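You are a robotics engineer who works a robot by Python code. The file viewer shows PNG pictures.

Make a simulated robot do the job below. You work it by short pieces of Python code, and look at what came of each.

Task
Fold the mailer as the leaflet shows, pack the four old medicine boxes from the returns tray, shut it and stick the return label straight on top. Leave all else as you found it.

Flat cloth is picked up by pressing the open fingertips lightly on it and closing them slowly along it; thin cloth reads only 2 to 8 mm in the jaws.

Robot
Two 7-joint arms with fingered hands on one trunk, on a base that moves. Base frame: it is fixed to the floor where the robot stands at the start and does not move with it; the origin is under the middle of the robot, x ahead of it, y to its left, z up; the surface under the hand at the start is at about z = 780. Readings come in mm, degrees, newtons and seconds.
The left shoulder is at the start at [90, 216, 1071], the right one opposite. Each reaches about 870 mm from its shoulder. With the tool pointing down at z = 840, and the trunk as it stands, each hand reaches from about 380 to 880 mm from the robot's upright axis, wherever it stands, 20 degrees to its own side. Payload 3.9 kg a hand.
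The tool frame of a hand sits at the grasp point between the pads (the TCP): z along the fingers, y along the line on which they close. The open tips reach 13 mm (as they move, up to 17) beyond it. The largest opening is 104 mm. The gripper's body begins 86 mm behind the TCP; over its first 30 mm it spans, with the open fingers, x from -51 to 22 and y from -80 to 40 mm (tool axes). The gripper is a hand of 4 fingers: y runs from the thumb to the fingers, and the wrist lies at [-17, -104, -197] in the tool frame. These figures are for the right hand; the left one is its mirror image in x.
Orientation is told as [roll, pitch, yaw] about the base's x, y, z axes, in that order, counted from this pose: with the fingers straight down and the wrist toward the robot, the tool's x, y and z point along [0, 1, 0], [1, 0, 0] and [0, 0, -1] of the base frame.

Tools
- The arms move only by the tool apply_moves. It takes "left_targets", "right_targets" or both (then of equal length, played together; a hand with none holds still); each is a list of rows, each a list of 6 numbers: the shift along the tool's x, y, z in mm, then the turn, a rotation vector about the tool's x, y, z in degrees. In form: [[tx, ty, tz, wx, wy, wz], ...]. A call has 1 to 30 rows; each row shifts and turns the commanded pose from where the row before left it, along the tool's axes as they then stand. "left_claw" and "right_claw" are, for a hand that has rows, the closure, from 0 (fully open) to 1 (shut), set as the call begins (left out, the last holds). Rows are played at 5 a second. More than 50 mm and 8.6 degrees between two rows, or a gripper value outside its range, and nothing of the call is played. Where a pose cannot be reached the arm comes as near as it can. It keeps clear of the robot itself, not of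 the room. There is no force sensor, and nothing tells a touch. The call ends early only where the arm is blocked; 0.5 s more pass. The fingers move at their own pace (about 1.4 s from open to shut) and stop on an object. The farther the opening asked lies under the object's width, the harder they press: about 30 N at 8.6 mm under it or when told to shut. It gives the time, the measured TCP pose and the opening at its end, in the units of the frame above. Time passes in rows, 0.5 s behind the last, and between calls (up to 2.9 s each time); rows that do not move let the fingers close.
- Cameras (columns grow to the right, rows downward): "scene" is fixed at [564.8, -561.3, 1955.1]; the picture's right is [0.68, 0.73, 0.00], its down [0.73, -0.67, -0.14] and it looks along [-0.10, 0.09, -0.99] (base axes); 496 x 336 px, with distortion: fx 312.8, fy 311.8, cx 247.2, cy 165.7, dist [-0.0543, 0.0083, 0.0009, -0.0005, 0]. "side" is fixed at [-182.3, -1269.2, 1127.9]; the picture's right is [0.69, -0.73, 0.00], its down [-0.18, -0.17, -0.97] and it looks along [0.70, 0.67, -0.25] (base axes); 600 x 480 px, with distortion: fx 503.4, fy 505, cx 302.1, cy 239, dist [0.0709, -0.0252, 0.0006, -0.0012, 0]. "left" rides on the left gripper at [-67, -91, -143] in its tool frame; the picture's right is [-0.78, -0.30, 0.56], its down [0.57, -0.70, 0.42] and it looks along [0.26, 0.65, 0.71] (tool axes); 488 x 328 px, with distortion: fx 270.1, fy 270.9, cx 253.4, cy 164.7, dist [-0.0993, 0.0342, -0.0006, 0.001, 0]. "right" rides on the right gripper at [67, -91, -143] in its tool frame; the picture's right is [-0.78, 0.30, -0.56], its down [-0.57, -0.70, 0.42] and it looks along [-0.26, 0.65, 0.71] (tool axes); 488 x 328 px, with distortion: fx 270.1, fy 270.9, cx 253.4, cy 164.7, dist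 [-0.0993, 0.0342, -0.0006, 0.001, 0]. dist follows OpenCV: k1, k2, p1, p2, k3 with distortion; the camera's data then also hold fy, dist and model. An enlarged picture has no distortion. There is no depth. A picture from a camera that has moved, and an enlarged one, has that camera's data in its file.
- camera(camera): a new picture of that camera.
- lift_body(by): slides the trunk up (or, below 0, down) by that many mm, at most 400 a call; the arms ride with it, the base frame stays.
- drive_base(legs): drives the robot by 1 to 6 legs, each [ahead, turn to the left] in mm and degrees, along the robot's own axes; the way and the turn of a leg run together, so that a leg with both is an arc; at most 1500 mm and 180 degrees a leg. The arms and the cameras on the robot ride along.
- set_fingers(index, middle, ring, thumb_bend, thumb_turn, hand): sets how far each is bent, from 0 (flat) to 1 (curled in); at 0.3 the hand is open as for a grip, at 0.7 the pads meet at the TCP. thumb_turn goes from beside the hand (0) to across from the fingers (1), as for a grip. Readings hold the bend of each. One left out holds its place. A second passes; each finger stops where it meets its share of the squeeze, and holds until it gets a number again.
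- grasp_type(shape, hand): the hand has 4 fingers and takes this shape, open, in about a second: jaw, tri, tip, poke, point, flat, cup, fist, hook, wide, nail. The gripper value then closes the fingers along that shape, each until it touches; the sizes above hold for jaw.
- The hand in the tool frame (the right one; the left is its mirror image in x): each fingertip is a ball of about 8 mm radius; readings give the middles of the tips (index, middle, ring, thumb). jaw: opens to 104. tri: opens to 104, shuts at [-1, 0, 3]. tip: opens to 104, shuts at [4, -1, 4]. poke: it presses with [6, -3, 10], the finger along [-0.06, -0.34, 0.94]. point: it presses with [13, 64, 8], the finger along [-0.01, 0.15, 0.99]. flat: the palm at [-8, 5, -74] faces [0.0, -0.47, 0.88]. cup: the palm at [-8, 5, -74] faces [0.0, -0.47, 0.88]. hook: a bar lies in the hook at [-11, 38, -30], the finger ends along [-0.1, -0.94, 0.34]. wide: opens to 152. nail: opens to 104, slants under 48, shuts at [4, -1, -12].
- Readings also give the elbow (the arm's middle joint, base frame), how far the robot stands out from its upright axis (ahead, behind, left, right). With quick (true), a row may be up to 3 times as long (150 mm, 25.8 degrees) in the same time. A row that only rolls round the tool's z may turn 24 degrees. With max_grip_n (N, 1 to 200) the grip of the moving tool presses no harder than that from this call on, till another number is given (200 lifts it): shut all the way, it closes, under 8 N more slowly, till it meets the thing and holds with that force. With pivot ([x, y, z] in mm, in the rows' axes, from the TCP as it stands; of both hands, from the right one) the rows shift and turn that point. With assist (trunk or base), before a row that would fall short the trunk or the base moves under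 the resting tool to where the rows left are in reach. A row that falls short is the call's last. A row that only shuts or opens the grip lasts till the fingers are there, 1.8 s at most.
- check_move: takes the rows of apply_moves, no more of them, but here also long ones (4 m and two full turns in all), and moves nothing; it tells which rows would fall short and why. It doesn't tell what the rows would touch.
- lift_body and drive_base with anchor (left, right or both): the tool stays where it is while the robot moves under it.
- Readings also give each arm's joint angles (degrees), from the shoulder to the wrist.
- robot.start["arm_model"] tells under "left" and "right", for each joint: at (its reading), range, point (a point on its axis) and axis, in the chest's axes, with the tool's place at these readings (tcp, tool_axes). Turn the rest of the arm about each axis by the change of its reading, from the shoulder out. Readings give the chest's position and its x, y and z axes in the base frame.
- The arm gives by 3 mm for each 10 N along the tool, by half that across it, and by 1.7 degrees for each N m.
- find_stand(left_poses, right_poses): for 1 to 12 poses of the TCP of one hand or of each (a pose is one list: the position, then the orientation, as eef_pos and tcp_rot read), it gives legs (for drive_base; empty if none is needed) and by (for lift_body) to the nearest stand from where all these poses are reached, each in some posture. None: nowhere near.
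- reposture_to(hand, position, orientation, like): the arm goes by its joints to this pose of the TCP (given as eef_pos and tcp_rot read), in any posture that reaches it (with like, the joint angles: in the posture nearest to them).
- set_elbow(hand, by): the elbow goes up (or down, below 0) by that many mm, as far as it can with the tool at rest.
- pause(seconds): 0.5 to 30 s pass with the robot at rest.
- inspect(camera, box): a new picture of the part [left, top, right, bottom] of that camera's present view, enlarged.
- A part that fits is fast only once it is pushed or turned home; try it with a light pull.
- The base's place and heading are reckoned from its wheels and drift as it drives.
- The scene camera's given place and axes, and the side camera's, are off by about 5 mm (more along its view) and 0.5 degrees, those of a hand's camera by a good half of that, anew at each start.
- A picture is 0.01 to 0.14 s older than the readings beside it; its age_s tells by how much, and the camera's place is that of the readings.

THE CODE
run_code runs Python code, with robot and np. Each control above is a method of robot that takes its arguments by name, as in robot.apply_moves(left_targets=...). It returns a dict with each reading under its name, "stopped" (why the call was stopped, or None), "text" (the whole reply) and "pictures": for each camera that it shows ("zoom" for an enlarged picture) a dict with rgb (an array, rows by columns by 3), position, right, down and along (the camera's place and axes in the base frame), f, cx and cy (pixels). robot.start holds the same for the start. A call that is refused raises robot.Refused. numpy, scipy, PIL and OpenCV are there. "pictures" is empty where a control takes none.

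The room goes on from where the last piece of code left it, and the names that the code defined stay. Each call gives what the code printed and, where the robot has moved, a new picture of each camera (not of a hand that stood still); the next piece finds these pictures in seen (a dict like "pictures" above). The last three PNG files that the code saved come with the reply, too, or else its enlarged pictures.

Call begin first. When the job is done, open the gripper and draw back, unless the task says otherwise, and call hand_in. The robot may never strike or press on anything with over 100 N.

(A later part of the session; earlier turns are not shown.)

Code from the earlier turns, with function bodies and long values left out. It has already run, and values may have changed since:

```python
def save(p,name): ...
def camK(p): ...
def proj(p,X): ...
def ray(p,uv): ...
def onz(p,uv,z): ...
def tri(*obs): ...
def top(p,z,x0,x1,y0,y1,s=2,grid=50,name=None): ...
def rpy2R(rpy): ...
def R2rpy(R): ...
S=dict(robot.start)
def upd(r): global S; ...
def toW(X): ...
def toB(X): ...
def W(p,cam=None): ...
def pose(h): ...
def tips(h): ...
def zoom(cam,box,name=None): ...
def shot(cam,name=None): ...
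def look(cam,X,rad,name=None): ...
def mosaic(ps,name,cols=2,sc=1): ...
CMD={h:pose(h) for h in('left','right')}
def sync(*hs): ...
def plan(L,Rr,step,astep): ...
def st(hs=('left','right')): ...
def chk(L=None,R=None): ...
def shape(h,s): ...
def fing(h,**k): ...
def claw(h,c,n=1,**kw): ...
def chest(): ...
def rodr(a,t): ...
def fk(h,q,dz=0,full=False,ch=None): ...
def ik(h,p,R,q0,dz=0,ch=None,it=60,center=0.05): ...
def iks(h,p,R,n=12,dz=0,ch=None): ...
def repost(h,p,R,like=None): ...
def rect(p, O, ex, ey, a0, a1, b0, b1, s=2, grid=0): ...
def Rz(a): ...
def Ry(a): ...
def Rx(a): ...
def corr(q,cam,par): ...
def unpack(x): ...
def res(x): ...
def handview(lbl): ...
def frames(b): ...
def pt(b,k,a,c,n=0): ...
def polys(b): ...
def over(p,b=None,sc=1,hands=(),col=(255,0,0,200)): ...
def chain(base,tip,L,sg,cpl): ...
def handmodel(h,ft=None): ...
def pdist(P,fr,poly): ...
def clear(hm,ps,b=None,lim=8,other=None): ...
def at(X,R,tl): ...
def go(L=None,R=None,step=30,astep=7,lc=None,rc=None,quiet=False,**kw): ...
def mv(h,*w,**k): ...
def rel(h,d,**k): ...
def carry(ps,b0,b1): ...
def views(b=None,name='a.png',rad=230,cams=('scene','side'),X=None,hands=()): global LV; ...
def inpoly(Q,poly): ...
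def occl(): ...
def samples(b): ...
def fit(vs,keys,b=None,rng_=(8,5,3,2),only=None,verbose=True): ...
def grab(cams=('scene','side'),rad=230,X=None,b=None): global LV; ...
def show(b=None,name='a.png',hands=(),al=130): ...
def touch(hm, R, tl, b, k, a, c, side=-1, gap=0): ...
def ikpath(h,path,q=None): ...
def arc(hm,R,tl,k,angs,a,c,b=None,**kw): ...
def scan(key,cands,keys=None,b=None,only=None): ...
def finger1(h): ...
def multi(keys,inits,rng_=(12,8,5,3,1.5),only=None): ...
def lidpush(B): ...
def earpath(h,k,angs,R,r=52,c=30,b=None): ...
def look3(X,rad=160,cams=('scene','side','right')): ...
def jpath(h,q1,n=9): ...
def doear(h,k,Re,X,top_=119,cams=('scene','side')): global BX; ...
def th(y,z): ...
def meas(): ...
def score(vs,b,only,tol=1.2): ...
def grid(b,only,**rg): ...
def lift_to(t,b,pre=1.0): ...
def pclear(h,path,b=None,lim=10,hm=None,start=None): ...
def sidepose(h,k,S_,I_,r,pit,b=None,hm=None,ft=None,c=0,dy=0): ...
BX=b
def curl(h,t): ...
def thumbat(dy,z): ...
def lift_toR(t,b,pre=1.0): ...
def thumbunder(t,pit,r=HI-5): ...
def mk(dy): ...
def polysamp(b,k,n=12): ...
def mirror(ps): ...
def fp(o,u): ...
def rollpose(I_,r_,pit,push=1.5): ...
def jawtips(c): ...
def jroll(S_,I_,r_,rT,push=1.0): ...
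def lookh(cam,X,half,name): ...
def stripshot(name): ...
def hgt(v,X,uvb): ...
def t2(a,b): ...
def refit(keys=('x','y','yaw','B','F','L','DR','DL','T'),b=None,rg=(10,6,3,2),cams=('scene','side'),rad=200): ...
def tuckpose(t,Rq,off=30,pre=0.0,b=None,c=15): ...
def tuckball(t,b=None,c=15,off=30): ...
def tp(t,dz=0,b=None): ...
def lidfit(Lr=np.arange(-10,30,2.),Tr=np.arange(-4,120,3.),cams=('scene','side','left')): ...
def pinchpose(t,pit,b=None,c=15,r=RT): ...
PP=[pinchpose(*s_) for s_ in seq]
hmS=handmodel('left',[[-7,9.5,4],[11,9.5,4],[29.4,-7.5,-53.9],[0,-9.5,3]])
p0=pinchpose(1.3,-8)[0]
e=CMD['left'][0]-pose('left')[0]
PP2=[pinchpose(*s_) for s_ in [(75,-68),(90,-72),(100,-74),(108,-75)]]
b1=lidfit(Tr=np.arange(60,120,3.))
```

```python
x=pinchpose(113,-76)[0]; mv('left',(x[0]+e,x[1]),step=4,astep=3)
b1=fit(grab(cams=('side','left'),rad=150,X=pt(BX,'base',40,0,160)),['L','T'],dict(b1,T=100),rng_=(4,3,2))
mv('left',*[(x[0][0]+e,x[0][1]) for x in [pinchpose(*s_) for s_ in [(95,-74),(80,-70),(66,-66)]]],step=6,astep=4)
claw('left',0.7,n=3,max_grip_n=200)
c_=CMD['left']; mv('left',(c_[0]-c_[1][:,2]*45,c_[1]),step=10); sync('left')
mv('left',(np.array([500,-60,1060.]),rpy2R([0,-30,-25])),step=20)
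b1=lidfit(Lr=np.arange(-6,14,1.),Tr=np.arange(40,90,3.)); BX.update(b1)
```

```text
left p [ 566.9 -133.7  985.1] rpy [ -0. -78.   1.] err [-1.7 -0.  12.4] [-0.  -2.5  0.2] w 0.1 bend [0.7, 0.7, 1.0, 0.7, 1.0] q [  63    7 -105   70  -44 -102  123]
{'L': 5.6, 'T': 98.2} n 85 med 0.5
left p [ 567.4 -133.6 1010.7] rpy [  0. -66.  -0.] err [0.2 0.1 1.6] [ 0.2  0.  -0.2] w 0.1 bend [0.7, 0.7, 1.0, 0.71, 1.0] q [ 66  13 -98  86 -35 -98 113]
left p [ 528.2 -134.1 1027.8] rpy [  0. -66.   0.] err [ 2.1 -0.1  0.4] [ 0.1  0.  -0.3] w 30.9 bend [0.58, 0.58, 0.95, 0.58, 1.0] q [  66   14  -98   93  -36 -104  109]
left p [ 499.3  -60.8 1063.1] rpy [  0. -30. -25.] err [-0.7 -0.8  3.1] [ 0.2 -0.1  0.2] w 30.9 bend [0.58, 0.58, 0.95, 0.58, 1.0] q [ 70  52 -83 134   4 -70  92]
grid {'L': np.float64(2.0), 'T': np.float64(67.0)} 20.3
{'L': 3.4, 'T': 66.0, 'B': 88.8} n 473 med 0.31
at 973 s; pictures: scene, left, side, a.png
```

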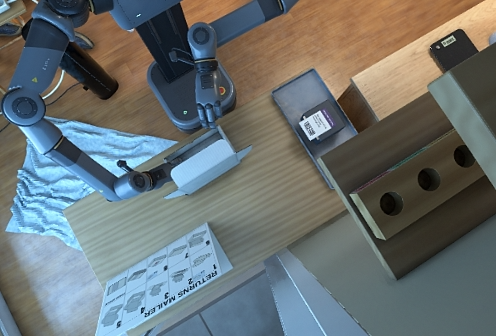

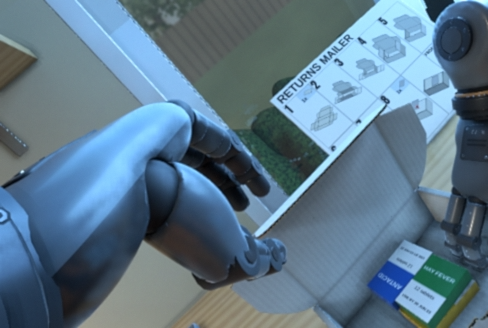

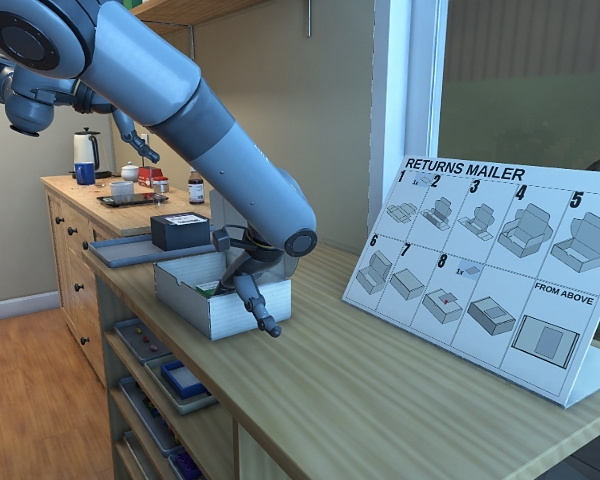

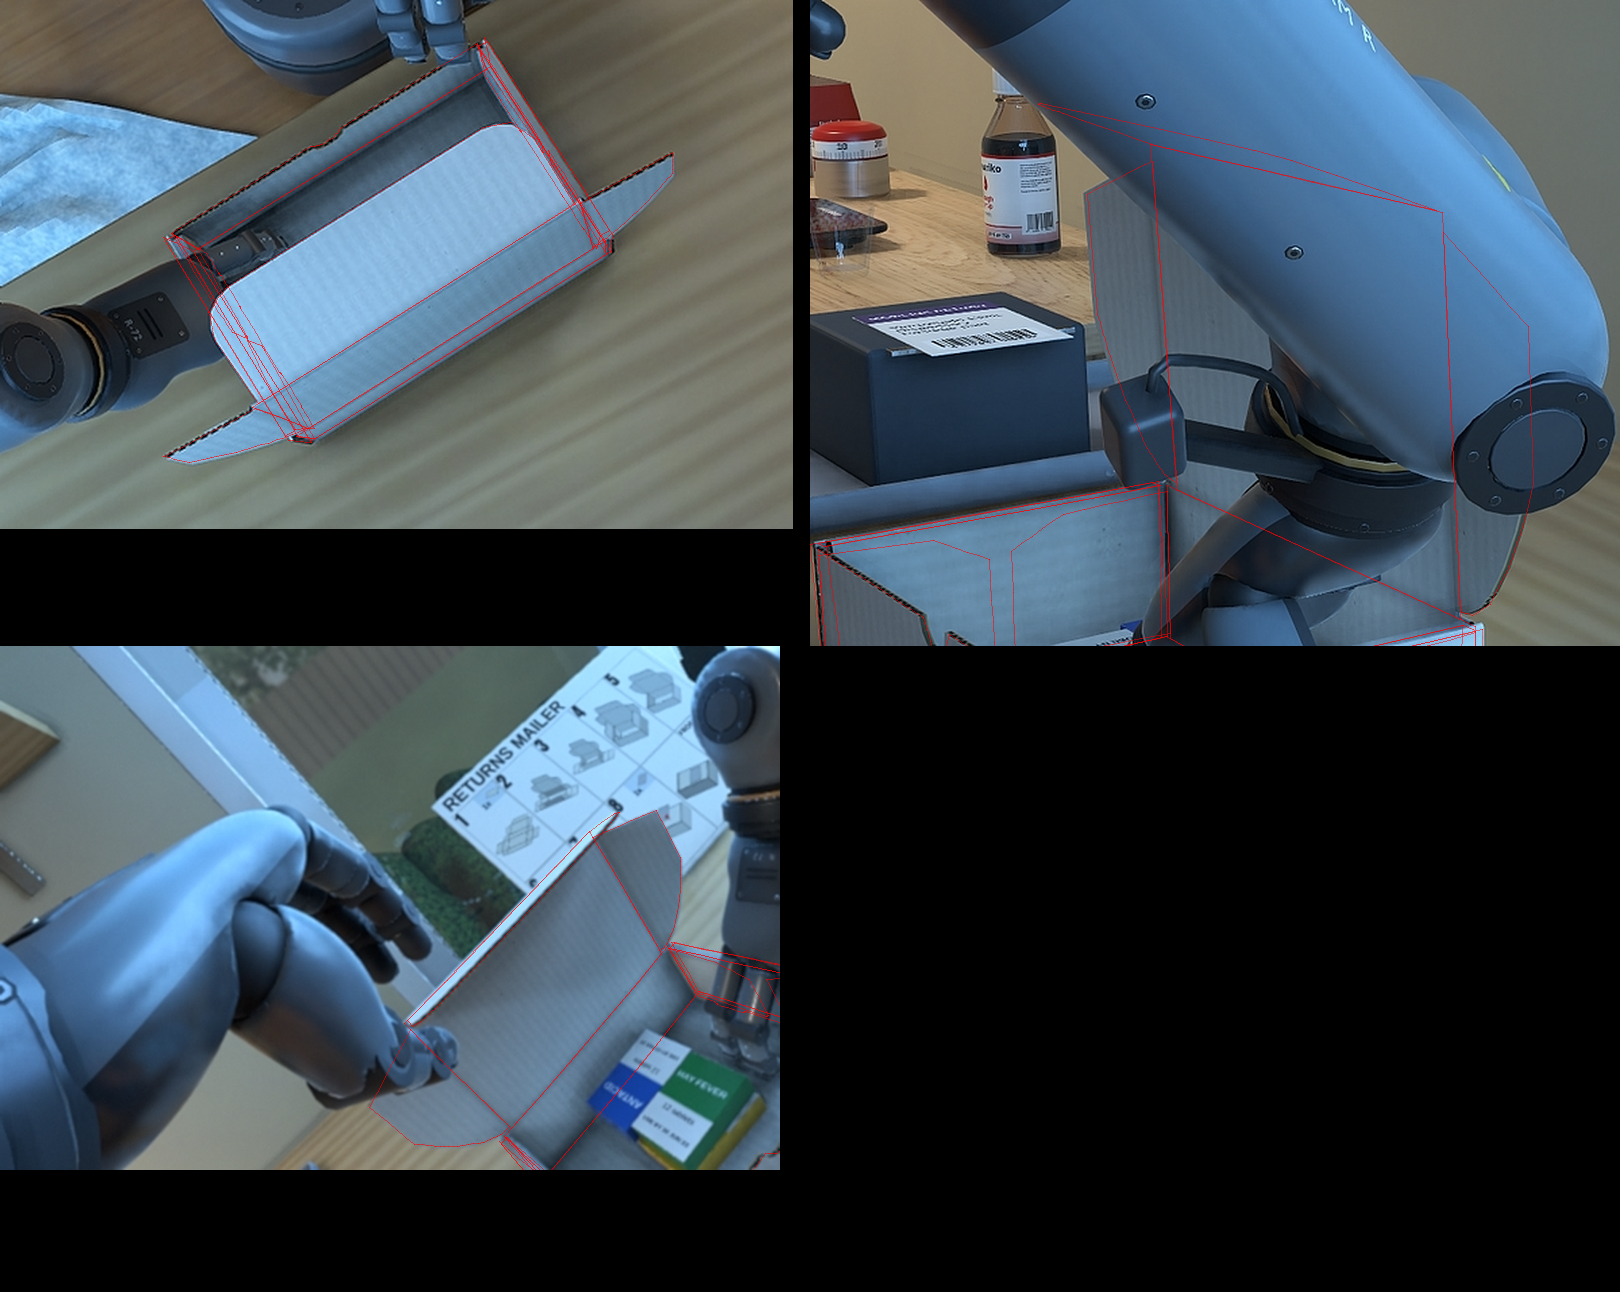

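```python
def Rflap(k,psi,tilt):
    s=1 if k=='L' else -1
    z=np.array([0,-s*np.cos(np.radians(tilt)),-np.sin(np.radians(tilt))]); y=np.array([1.,0,0]); x=np.cross(y,z)
    return Rz(s*psi+BX['yaw'])@np.c_[x,y,z]
def flappose(k,t,psi,tilt=25,w=46,a=92,b=None):
    b=dict(b or BX,**{'D'+k:t}); return at(pt(b,'D'+k,w,a,0),Rflap(k,psi,tilt),[0,0,3.5]),b
seqD=[(1,6),(10,28),(20,38),(30,45),(45,54),(60,62),(75,69),(90,76),(105,82),(120,88)]
FP=[flappose('L',*s_) for s_ in seqD]
for x in FP: print(np.round(x[0][0]),np.round(x[0][0]+x[0][1]@[17,-104,-197]),clear(hmS,x[0],x[1],other=(handmodel('right'),pose('right'))))
pre=(FP[0][0][0]-FP[0][0][1][:,2]*45,FP[0][0][1])
path=[(np.array([520,80,1030.]),Rflap('L',35,45)),pre]
print(pclear('left',path)); print(chk(L=path+[x[0] for x in FP]))
```

```text
[617.   5. 942.] [ 493.  178. 1010.] {'DL': ('thT', -1.0)}
[609.   4. 942.] [ 429.  118. 1010.] {'DL': ('midT', -2.2)}
[600.   1. 942.] [ 403.   82. 1010.] {'DL': ('midT', -2.1)}
[593.  -2. 941.] [ 387.   54. 1009.] {'DL': ('midT', -1.8)}
[583. -10. 941.] [ 371.   13. 1009.] {'DL': ('thT', -1.1)}
[576. -20. 941.] [ 363.  -26. 1009.] {'DL': ('thT', -1.0)}
[571. -31. 941.] [ 361.  -64. 1009.] {'DL': ('thT', -1.1)}
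[569. -44. 941.] [ 364. -101. 1008.] {'DL': ('thT', -1.4)}
[571. -56. 941.] [ 373. -135. 1009.] {'DL': ('idxT', -2.2)}
[576. -67. 941.] [ 387. -166. 1009.] {'DL': ('idxT', -3.4)}
{}
every row is in reach
left fingertips at the last pose, as now bent (base frame): [[400.0, -482.0, 948.0], [392.0, -480.0, 930.0], [326.0, -496.0, 937.0], [384.0, -528.0, 940.0]]
at 973 s; pictures: scene, side
```

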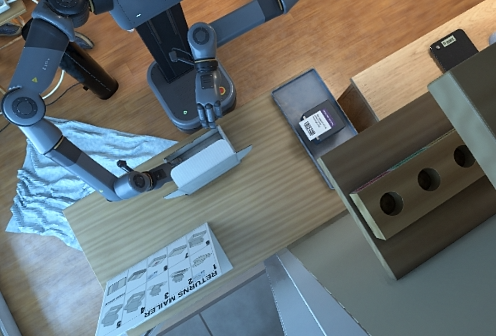

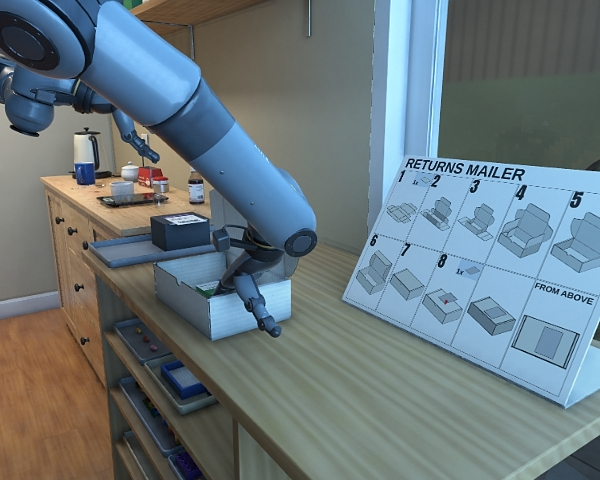

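```python
mv('left',*path,step=25,lc=0.6); sync('left'); mv('left',pre,quiet=True); mv('left',FP[0][0],step=10); e=CMD['left'][0]-pose('left')[0]; print(tips('left'))
look('scene',FP[0][0][0],60,'z0.png')
claw('left',1.0,n=5,max_grip_n=25); print(S['left_gripper_width'],S['left_fingertips'])
mv('left',*[(x[0][0]+e,x[0][1]) for x in FP[1:6]],step=5,astep=4); print(S['left_fingertips'])
def flapfit(k,Dr,Lr=np.arange(-6,20,2.),cams=('scene','side','left')):
    grab(cams=cams,rad=170,X=pt(BX,'base',40,0,140))
    b1=grid(BX,('T','L','DL','DR'),L=Lr,**{'D'+k:Dr}); b1=fit(list(LV.values()),['x','y','yaw','L','T','B','DL','DR'],b1,rng_=(4,3,2)); show(b1); return b1
b1=flapfit('L',np.arange(10,80,3.))
```

```text
left p [610.7  45.8 962.9] rpy [-65.   0.   6.] err [-1.5  0.2  1.5] [-0.   0.1  0. ] w 40.4 bend [0.54, 0.54, 0.95, 0.55, 1.0] q [ 34  57 -60 102   3  -7 133]
left p [618.1   3.6 940.9] rpy [-65.   0.   7.] err [ 1.2 -1.4 -1.5] [-0.   0.1  0.3] w 40.4 bend [0.54, 0.54, 0.95, 0.55, 1.0] q [ 34  48 -61  97   2 -10 130]
[[ 6.46867286e+02 -3.04158195e-01  9.47715921e+02]
 [ 6.45218992e+02  8.17563370e+00  9.29004794e+02]
 [ 6.04459337e+02  6.37925798e+01  9.36102390e+02]
 [ 5.89970464e+02 -2.98436485e+00  9.39785083e+02]]
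0.0 [[-7.5, 3.9, 3.9], [11.2, 6.1, 3.0], [29.8, -5.5, -62.9], [0.5, -8.7, 2.0]]
left p [575.8 -16.7 942. ] rpy [-66.  -0.  63.] err [ 1.4  1.8 -0.3] [-0.1 -0.5  0.6] w 0.0 bend [0.7, 0.71, 1.0, 0.69, 1.0] q [ 15  10 -54  97 -50 -76 152]
[[-7.5, 3.9, 3.9], [11.2, 6.1, 3.0], [29.6, -4.3, -63.6], [0.5, -8.7, 2.0]]
grid {'L': np.float64(4.0), 'DL': np.float64(55.0)} 19.3
{'x': 545.7, 'y': -147.8, 'yaw': 1.4, 'L': 3.5, 'T': 66.5, 'B': 88.4, 'DL': 56.3, 'DR': 8.8} n 465 med 0.43
at 986 s; pictures: scene, left, side, z0.png, a.png
```

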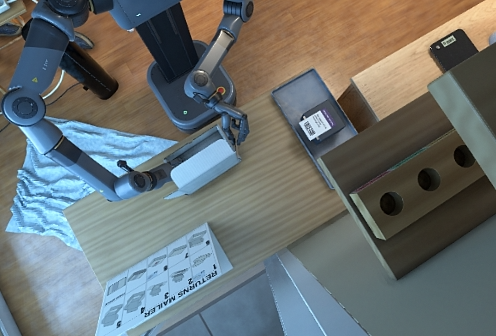

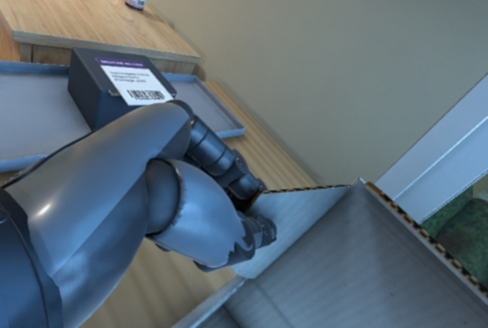

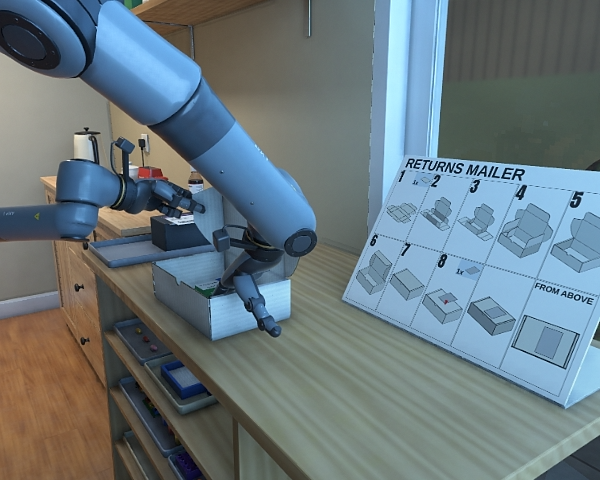

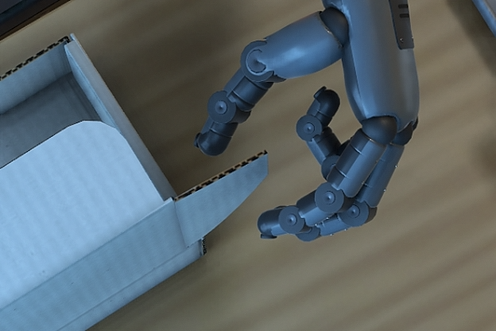

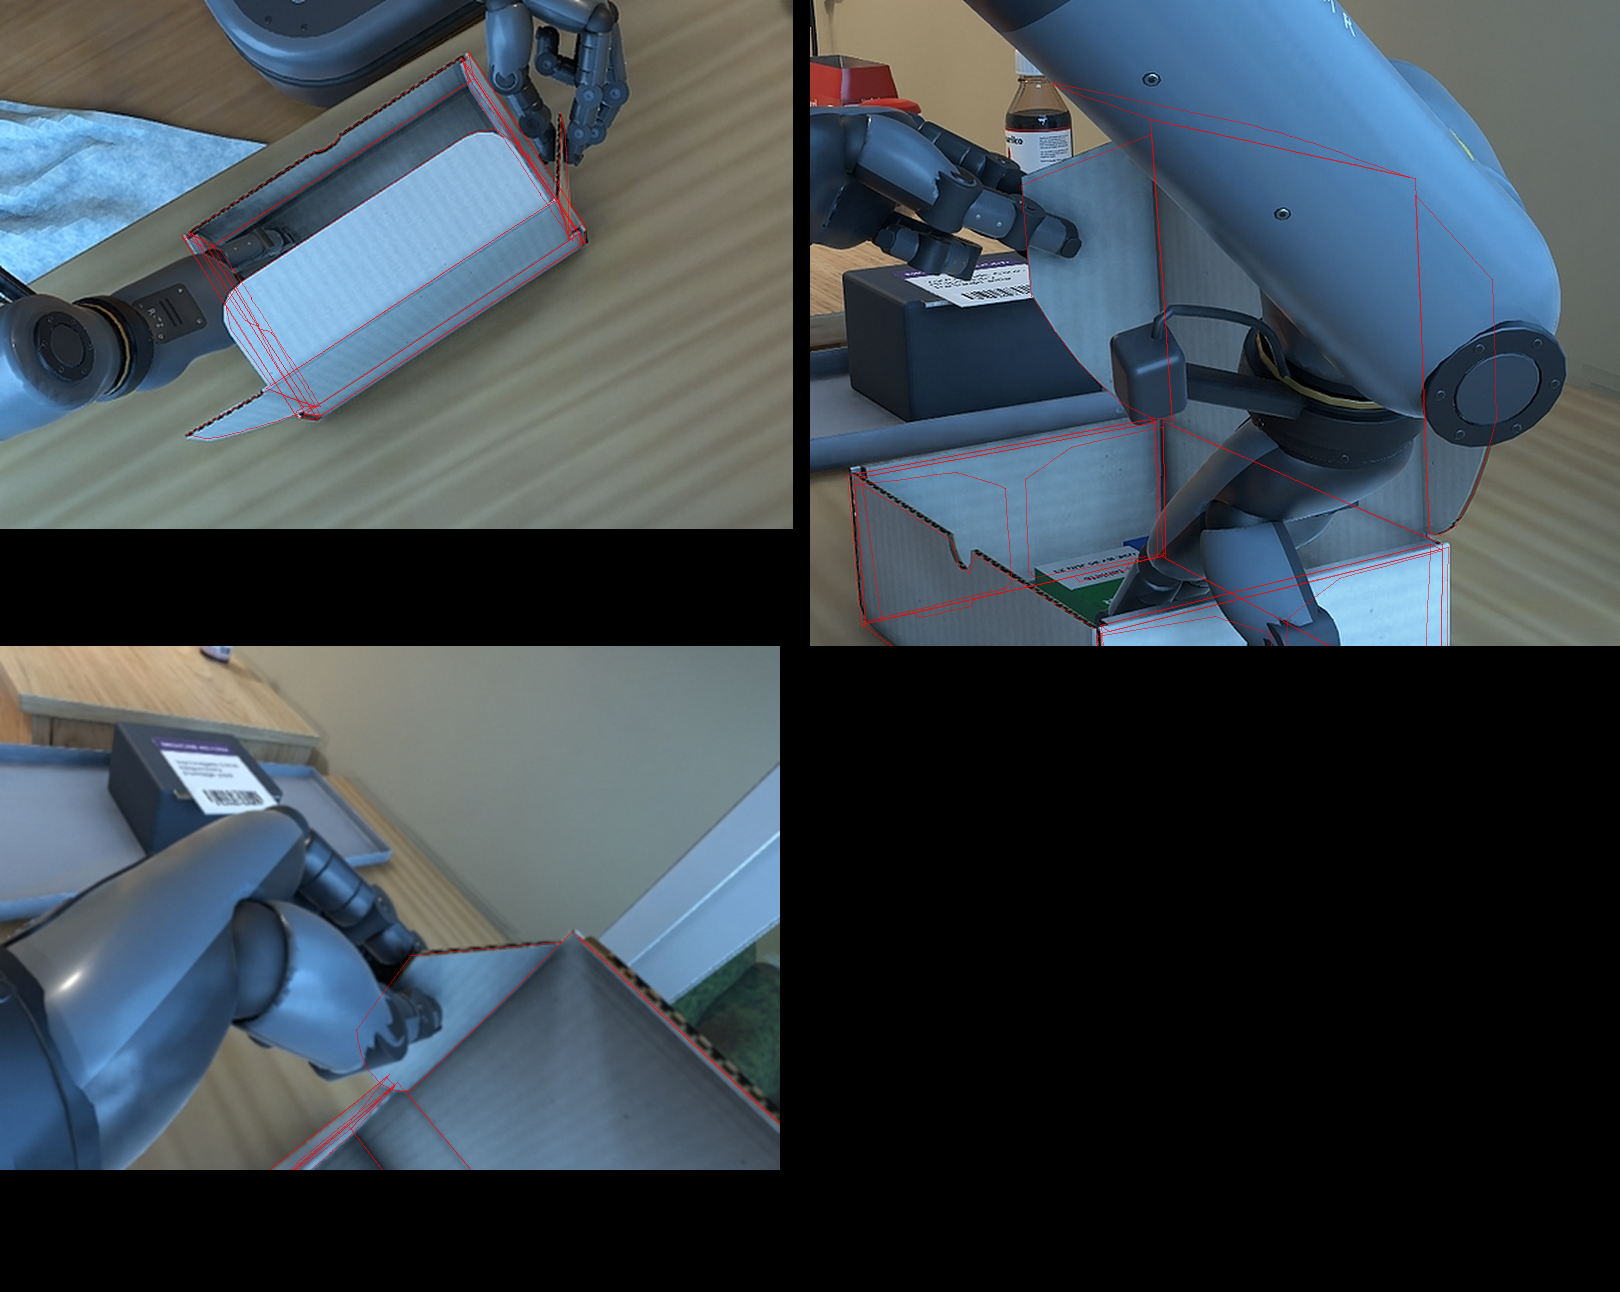

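```python
print(chk(L=[x[0] for x in FP[6:]]))
mv('left',*[(x[0][0]+e,x[0][1]) for x in FP[6:]],step=5,astep=4); print(S['left_fingertips'])
BX.update({k:b1[k] for k in ('x','y','yaw','B','T')})
b1=flapfit('L',np.arange(90,130,3.))
```

```text
every row is in reach
left fingertips at the last pose, as now bent (base frame): [[396.0, -501.0, 945.0], [388.0, -497.0, 929.0], [319.0, -492.0, 940.0], [389.0, -513.0, 939.0]]
left p [574.6 -63.  942.6] rpy [-66.   0.  89.] err [0.2 2.9 0.3] [-0.  -0.6  0.8] w 0.0 bend [0.7, 0.71, 1.0, 0.69, 1.0] q [  36   -7  -64   68  -40 -108  173]
[[-6.2, 5.4, 4.5], [11.1, 3.9, 2.6], [29.6, -4.3, -63.6], [-1.2, -9.5, 2.3]]
grid {'L': np.float64(4.0), 'DL': np.float64(120.0)} 12.9
{'x': 549.4, 'y': -147.7, 'yaw': 0.2, 'L': 1.1, 'T': 66.4, 'B': 91.7, 'DL': 117.6, 'DR': 6.1} n 290 med 0.62
at 989 s; pictures: scene, left, side, a.png
```

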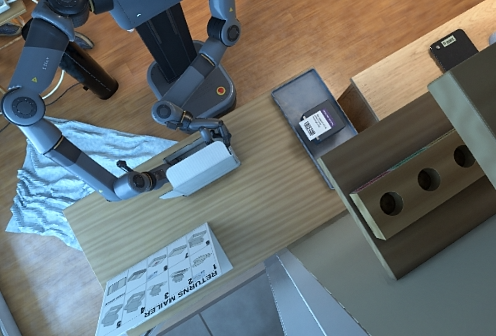

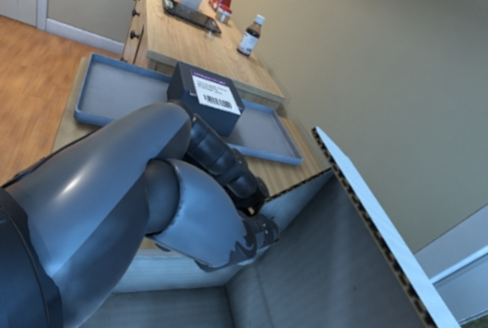

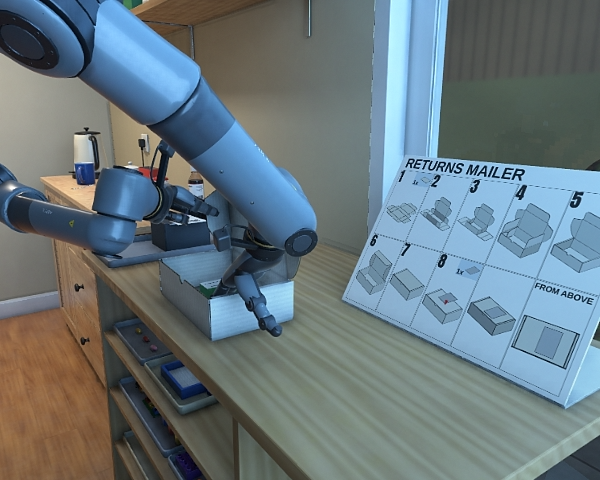

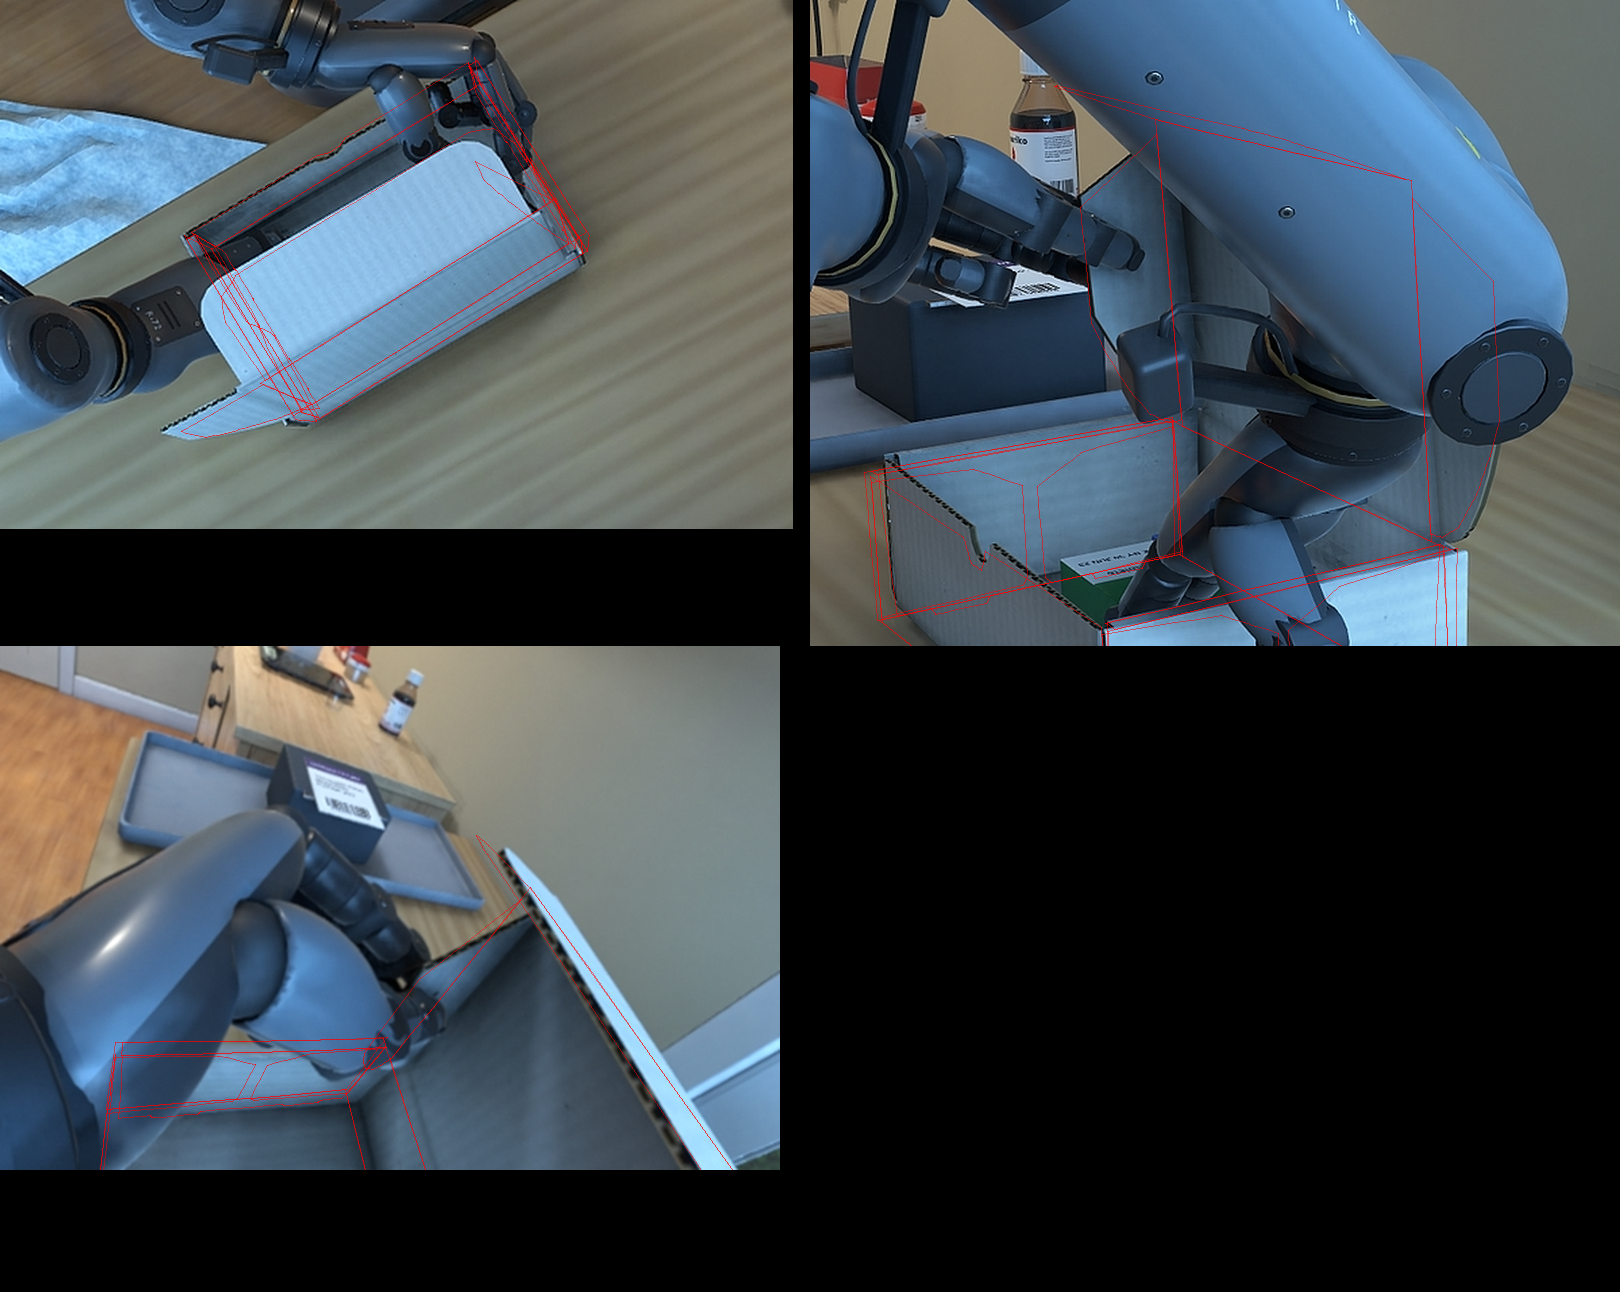

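```python
best=None
for roll,yw_,dy_ in [(2,-1,-3),(3,-2,-2),(1.5,-2,-4),(2.5,0,-4)]:
    b0=dict(BX,x=549,y=-148.5+dy_,yaw=yw_,roll=roll,z=781.5+116*np.sin(np.radians(roll)),L=4,DL=102)
    b1=fit(list(LV.values()),['x','y','z','yaw','roll','L','B','DL'],b0,rng_=(8,5,3,2)); sc_=score(list(LV.values()),b1,None) if False else None
    if best is None: best=b1
show(b1)
```

```text
{'x': 552.1, 'y': -150.6, 'z': 785.8, 'yaw': -2.0, 'roll': 2.0, 'L': 6.4, 'B': 89.0, 'DL': 105.3} n 419 med 0.4
{'x': 552.2, 'y': -151.1, 'z': 787.3, 'yaw': -1.9, 'roll': 1.9, 'L': 4.6, 'B': 90.1, 'DL': 106.1} n 408 med 0.34
{'x': 552.1, 'y': -150.6, 'z': 785.8, 'yaw': -2.0, 'roll': 2.1, 'L': 6.5, 'B': 88.9, 'DL': 105.2} n 418 med 0.42
{'x': 552.2, 'y': -151.0, 'z': 787.3, 'yaw': -1.9, 'roll': 1.8, 'L': 4.9, 'B': 89.9, 'DL': 106.1} n 417 med 0.36
at 989 s; pictures: a.png
```

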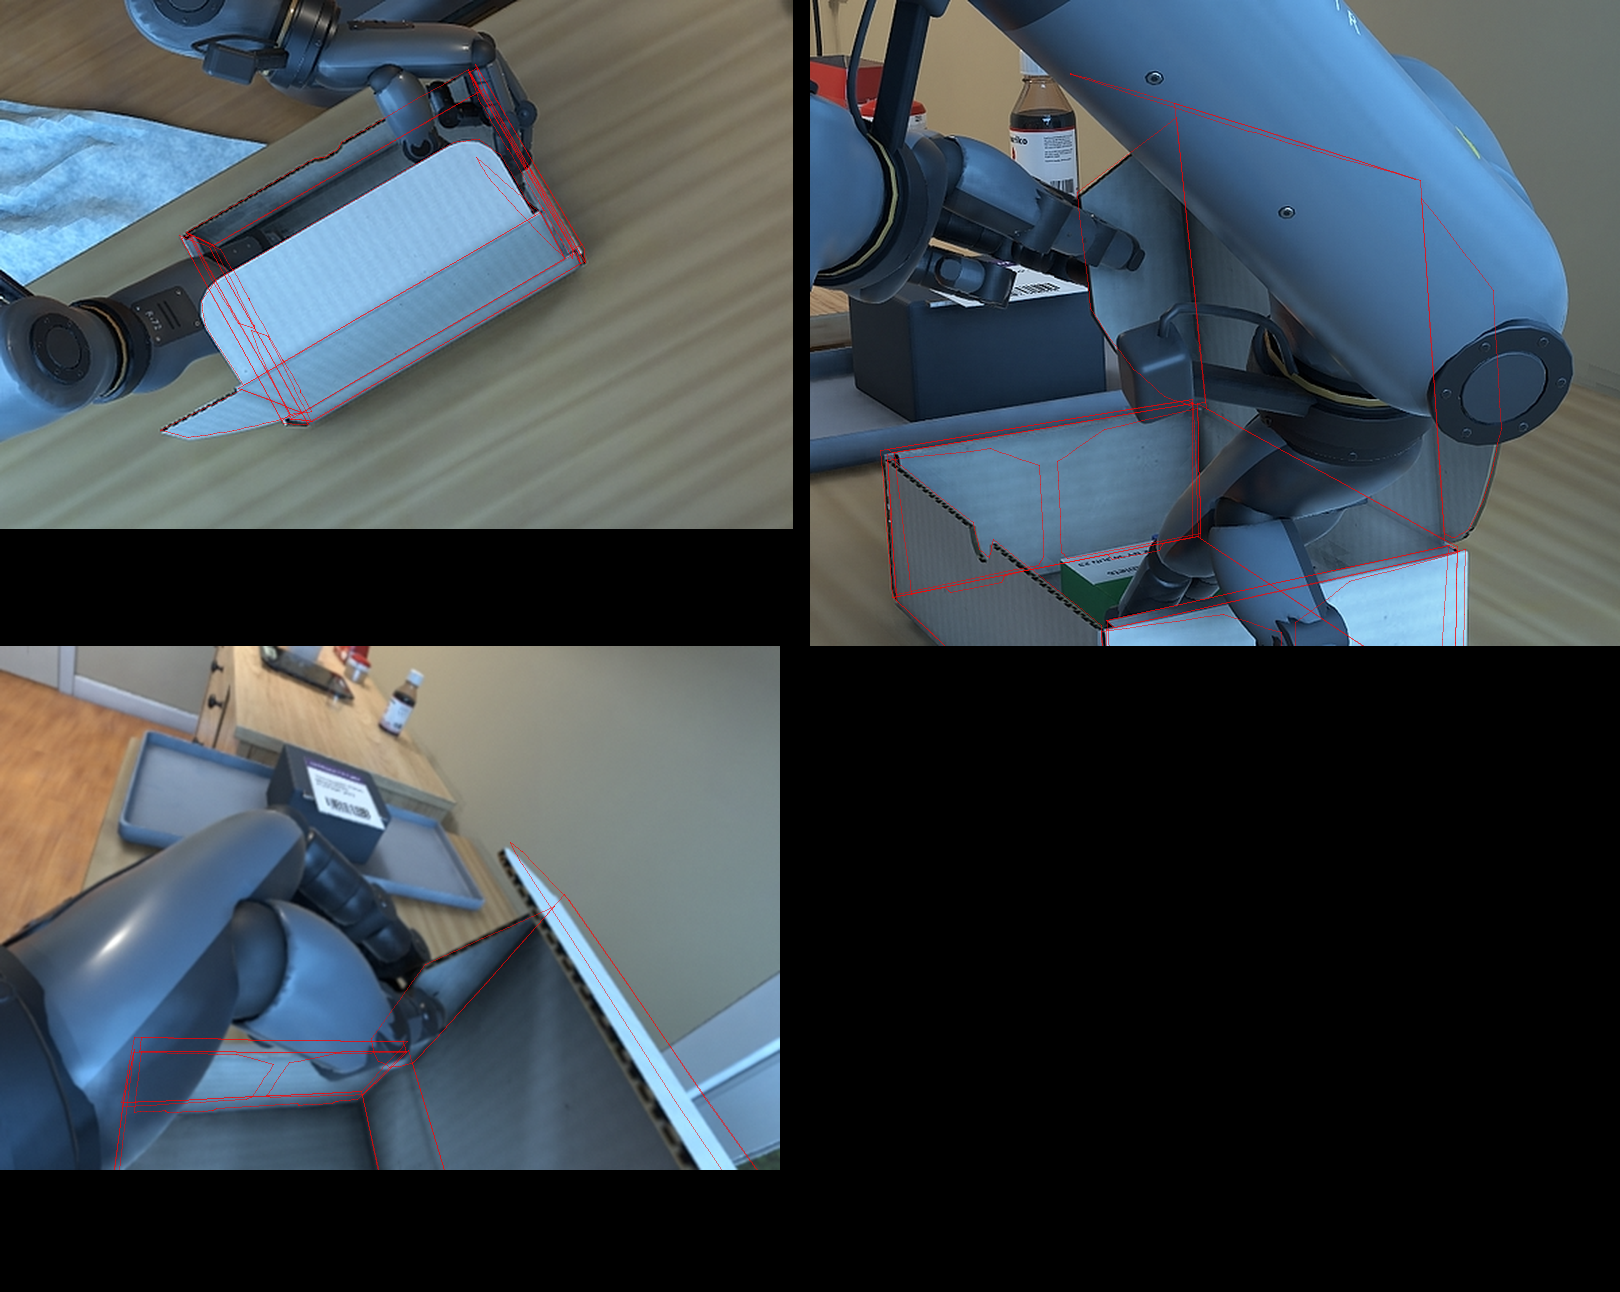

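```python
rel('right',[0,0,-4],step=3,quiet=True)
rel('left',[2,-5,-8],step=3); print(tips('left')[3])
grab(cams=('scene','side','left'),rad=170,X=pt(BX,'base',40,0,140))
for roll,yw_ in [(1.2,-2),(0.3,-3)]:
    b0=dict(b1,yaw=yw_,roll=roll,z=781.5+116*np.sin(np.radians(roll)),DL=113)
    b2=fit(list(LV.values()),['x','y','z','yaw','roll','L','B','DL'],b0,rng_=(8,5,3,2))
show(b2)
```

```text
left p [575.1 -64.5 936.3] rpy [-66.   0.  90.] err [-1.3  6.4  2. ] [-0.  -0.6  1. ] w 0.0 bend [0.7, 0.71, 1.0, 0.69, 1.0] q [  35   -9  -62   66  -43 -106  173]
[577.61938739 -74.05892606 936.4426802 ]
{'x': 553.4, 'y': -151.3, 'z': 784.1, 'yaw': -2.6, 'roll': 0.5, 'L': 10.1, 'B': 87.3, 'DL': 109.6} n 409 med 0.39
{'x': 553.3, 'y': -151.2, 'z': 783.2, 'yaw': -2.6, 'roll': 0.9, 'L': 8.9, 'B': 88.0, 'DL': 109.3} n 422 med 0.44
at 991 s; pictures: scene, left, side, a.png
```

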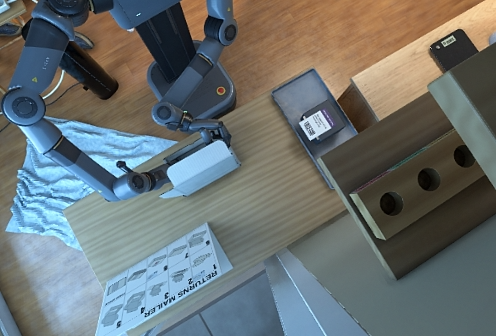

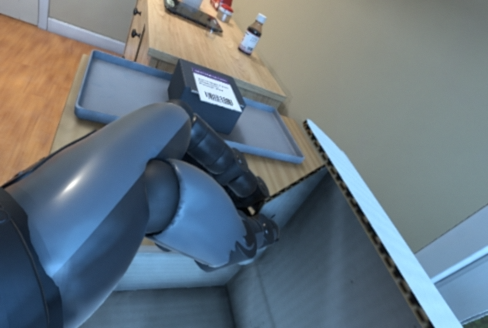

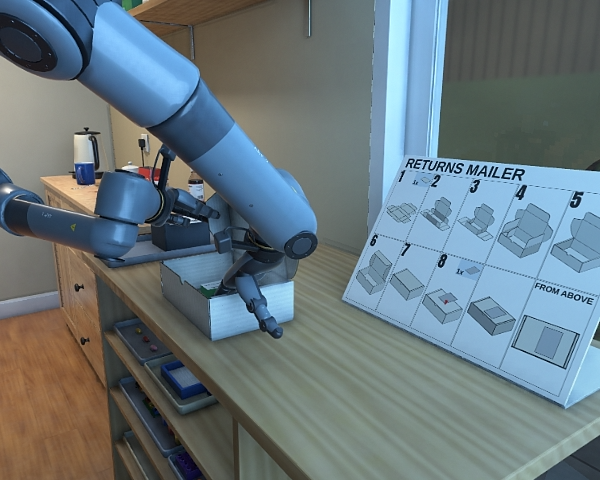

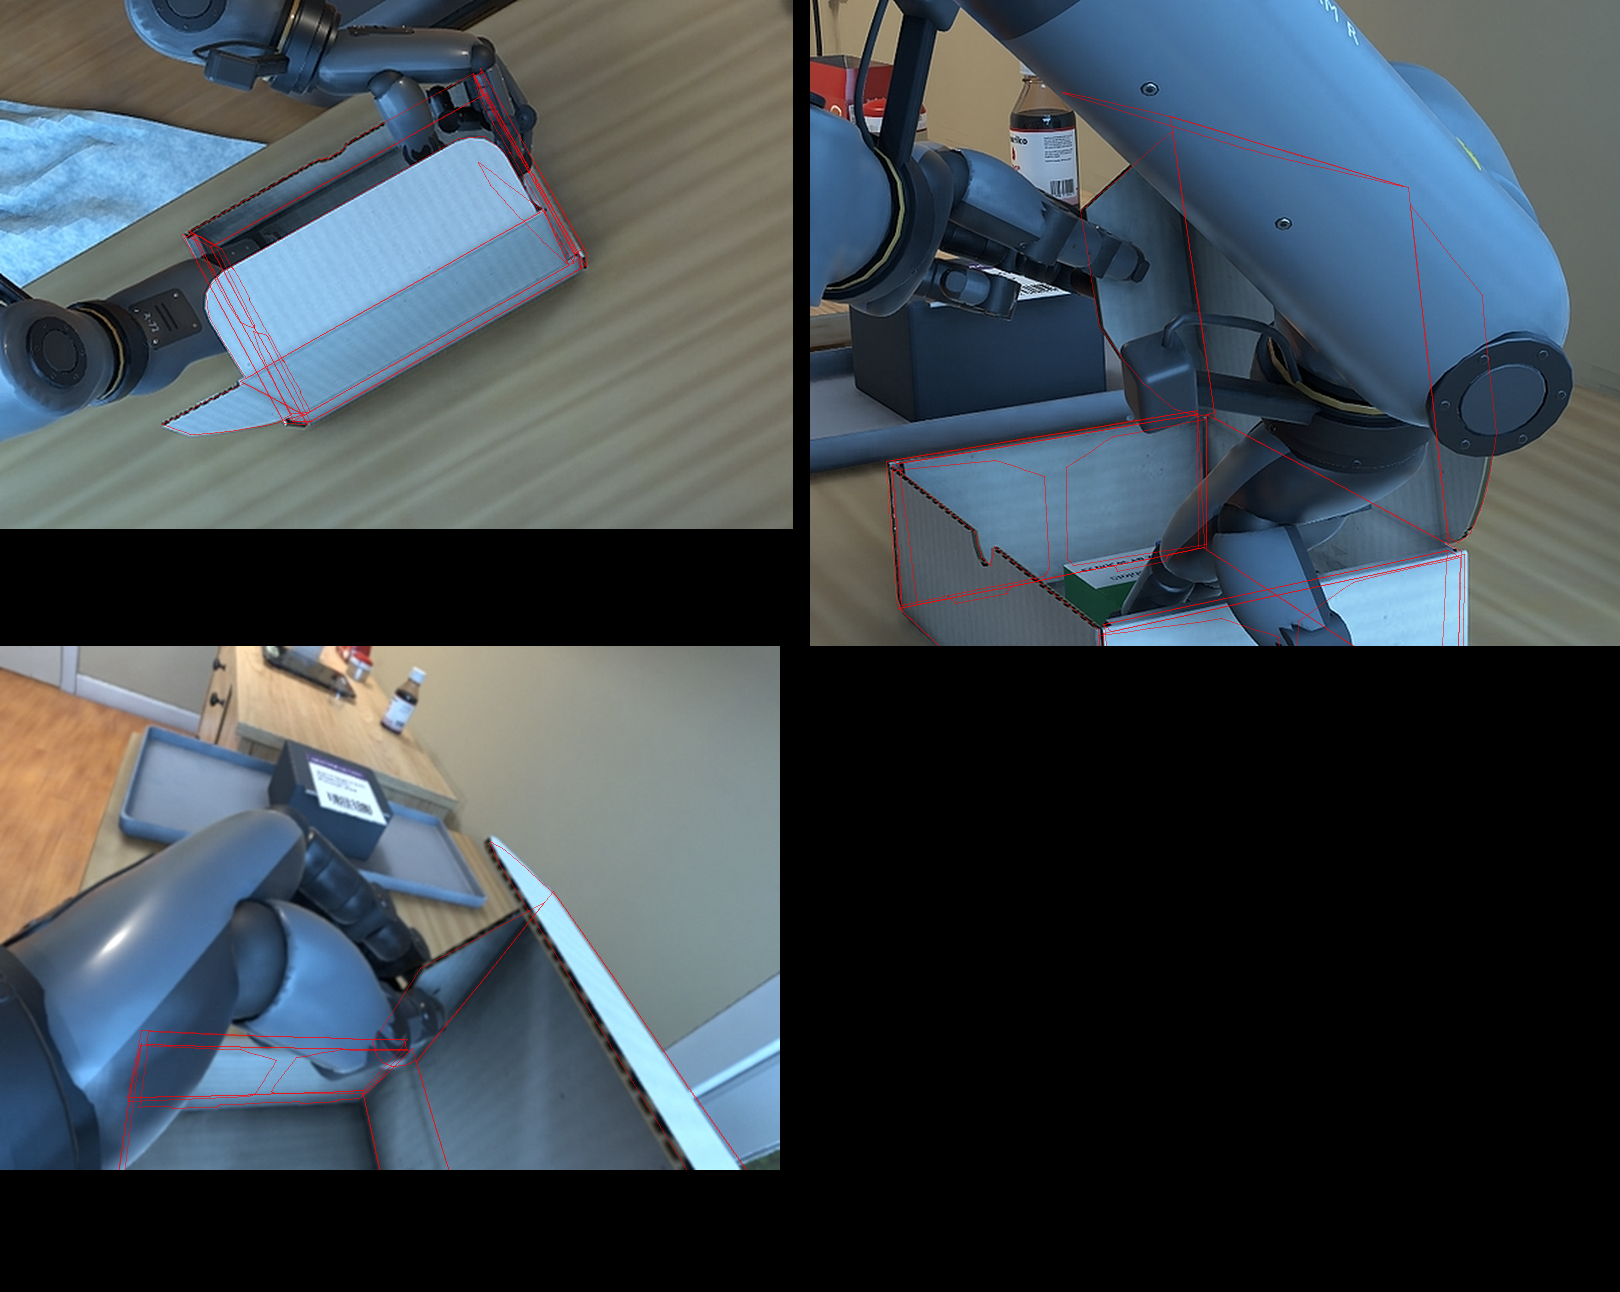

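```python
claw('left',1.0,n=2,max_grip_n=12)
rel('left',[3,-6,-2],step=3); print(tips('left')[3])
robot.pause(seconds=1.5)
grab(cams=('scene','side','left'),rad=170,X=pt(BX,'base',40,0,140))
for roll,yw_ in [(1.2,-3),(0.3,-4)]:
    b0=dict(b2,yaw=yw_,roll=roll,z=781.5+116*np.sin(np.radians(roll)),DL=115)
    b3=fit(list(LV.values()),['x','y','z','yaw','roll','L','B','DL'],b0,rng_=(8,5,3,2))
show(b3)
```

```text
left p [577.1 -64.8 936.8] rpy [-65.   0.  89.] err [-2.3 12.1  4.5] [-0.1 -0.4  0.7] w 0.0 bend [0.69, 0.71, 1.0, 0.69, 1.0] q [  35   -9  -62   66  -43 -105  173]
[579.57139507 -74.37883092 936.95021792]
{'x': 554.2, 'y': -151.2, 'z': 783.6, 'yaw': -2.9, 'roll': 0.3, 'L': 12.8, 'B': 85.5, 'DL': 109.6} n 400 med 0.42
{'x': 554.1, 'y': -151.2, 'z': 783.5, 'yaw': -2.9, 'roll': 0.3, 'L': 12.7, 'B': 85.5, 'DL': 109.5} n 406 med 0.41
at 994 s; pictures: scene, side, a.png
```

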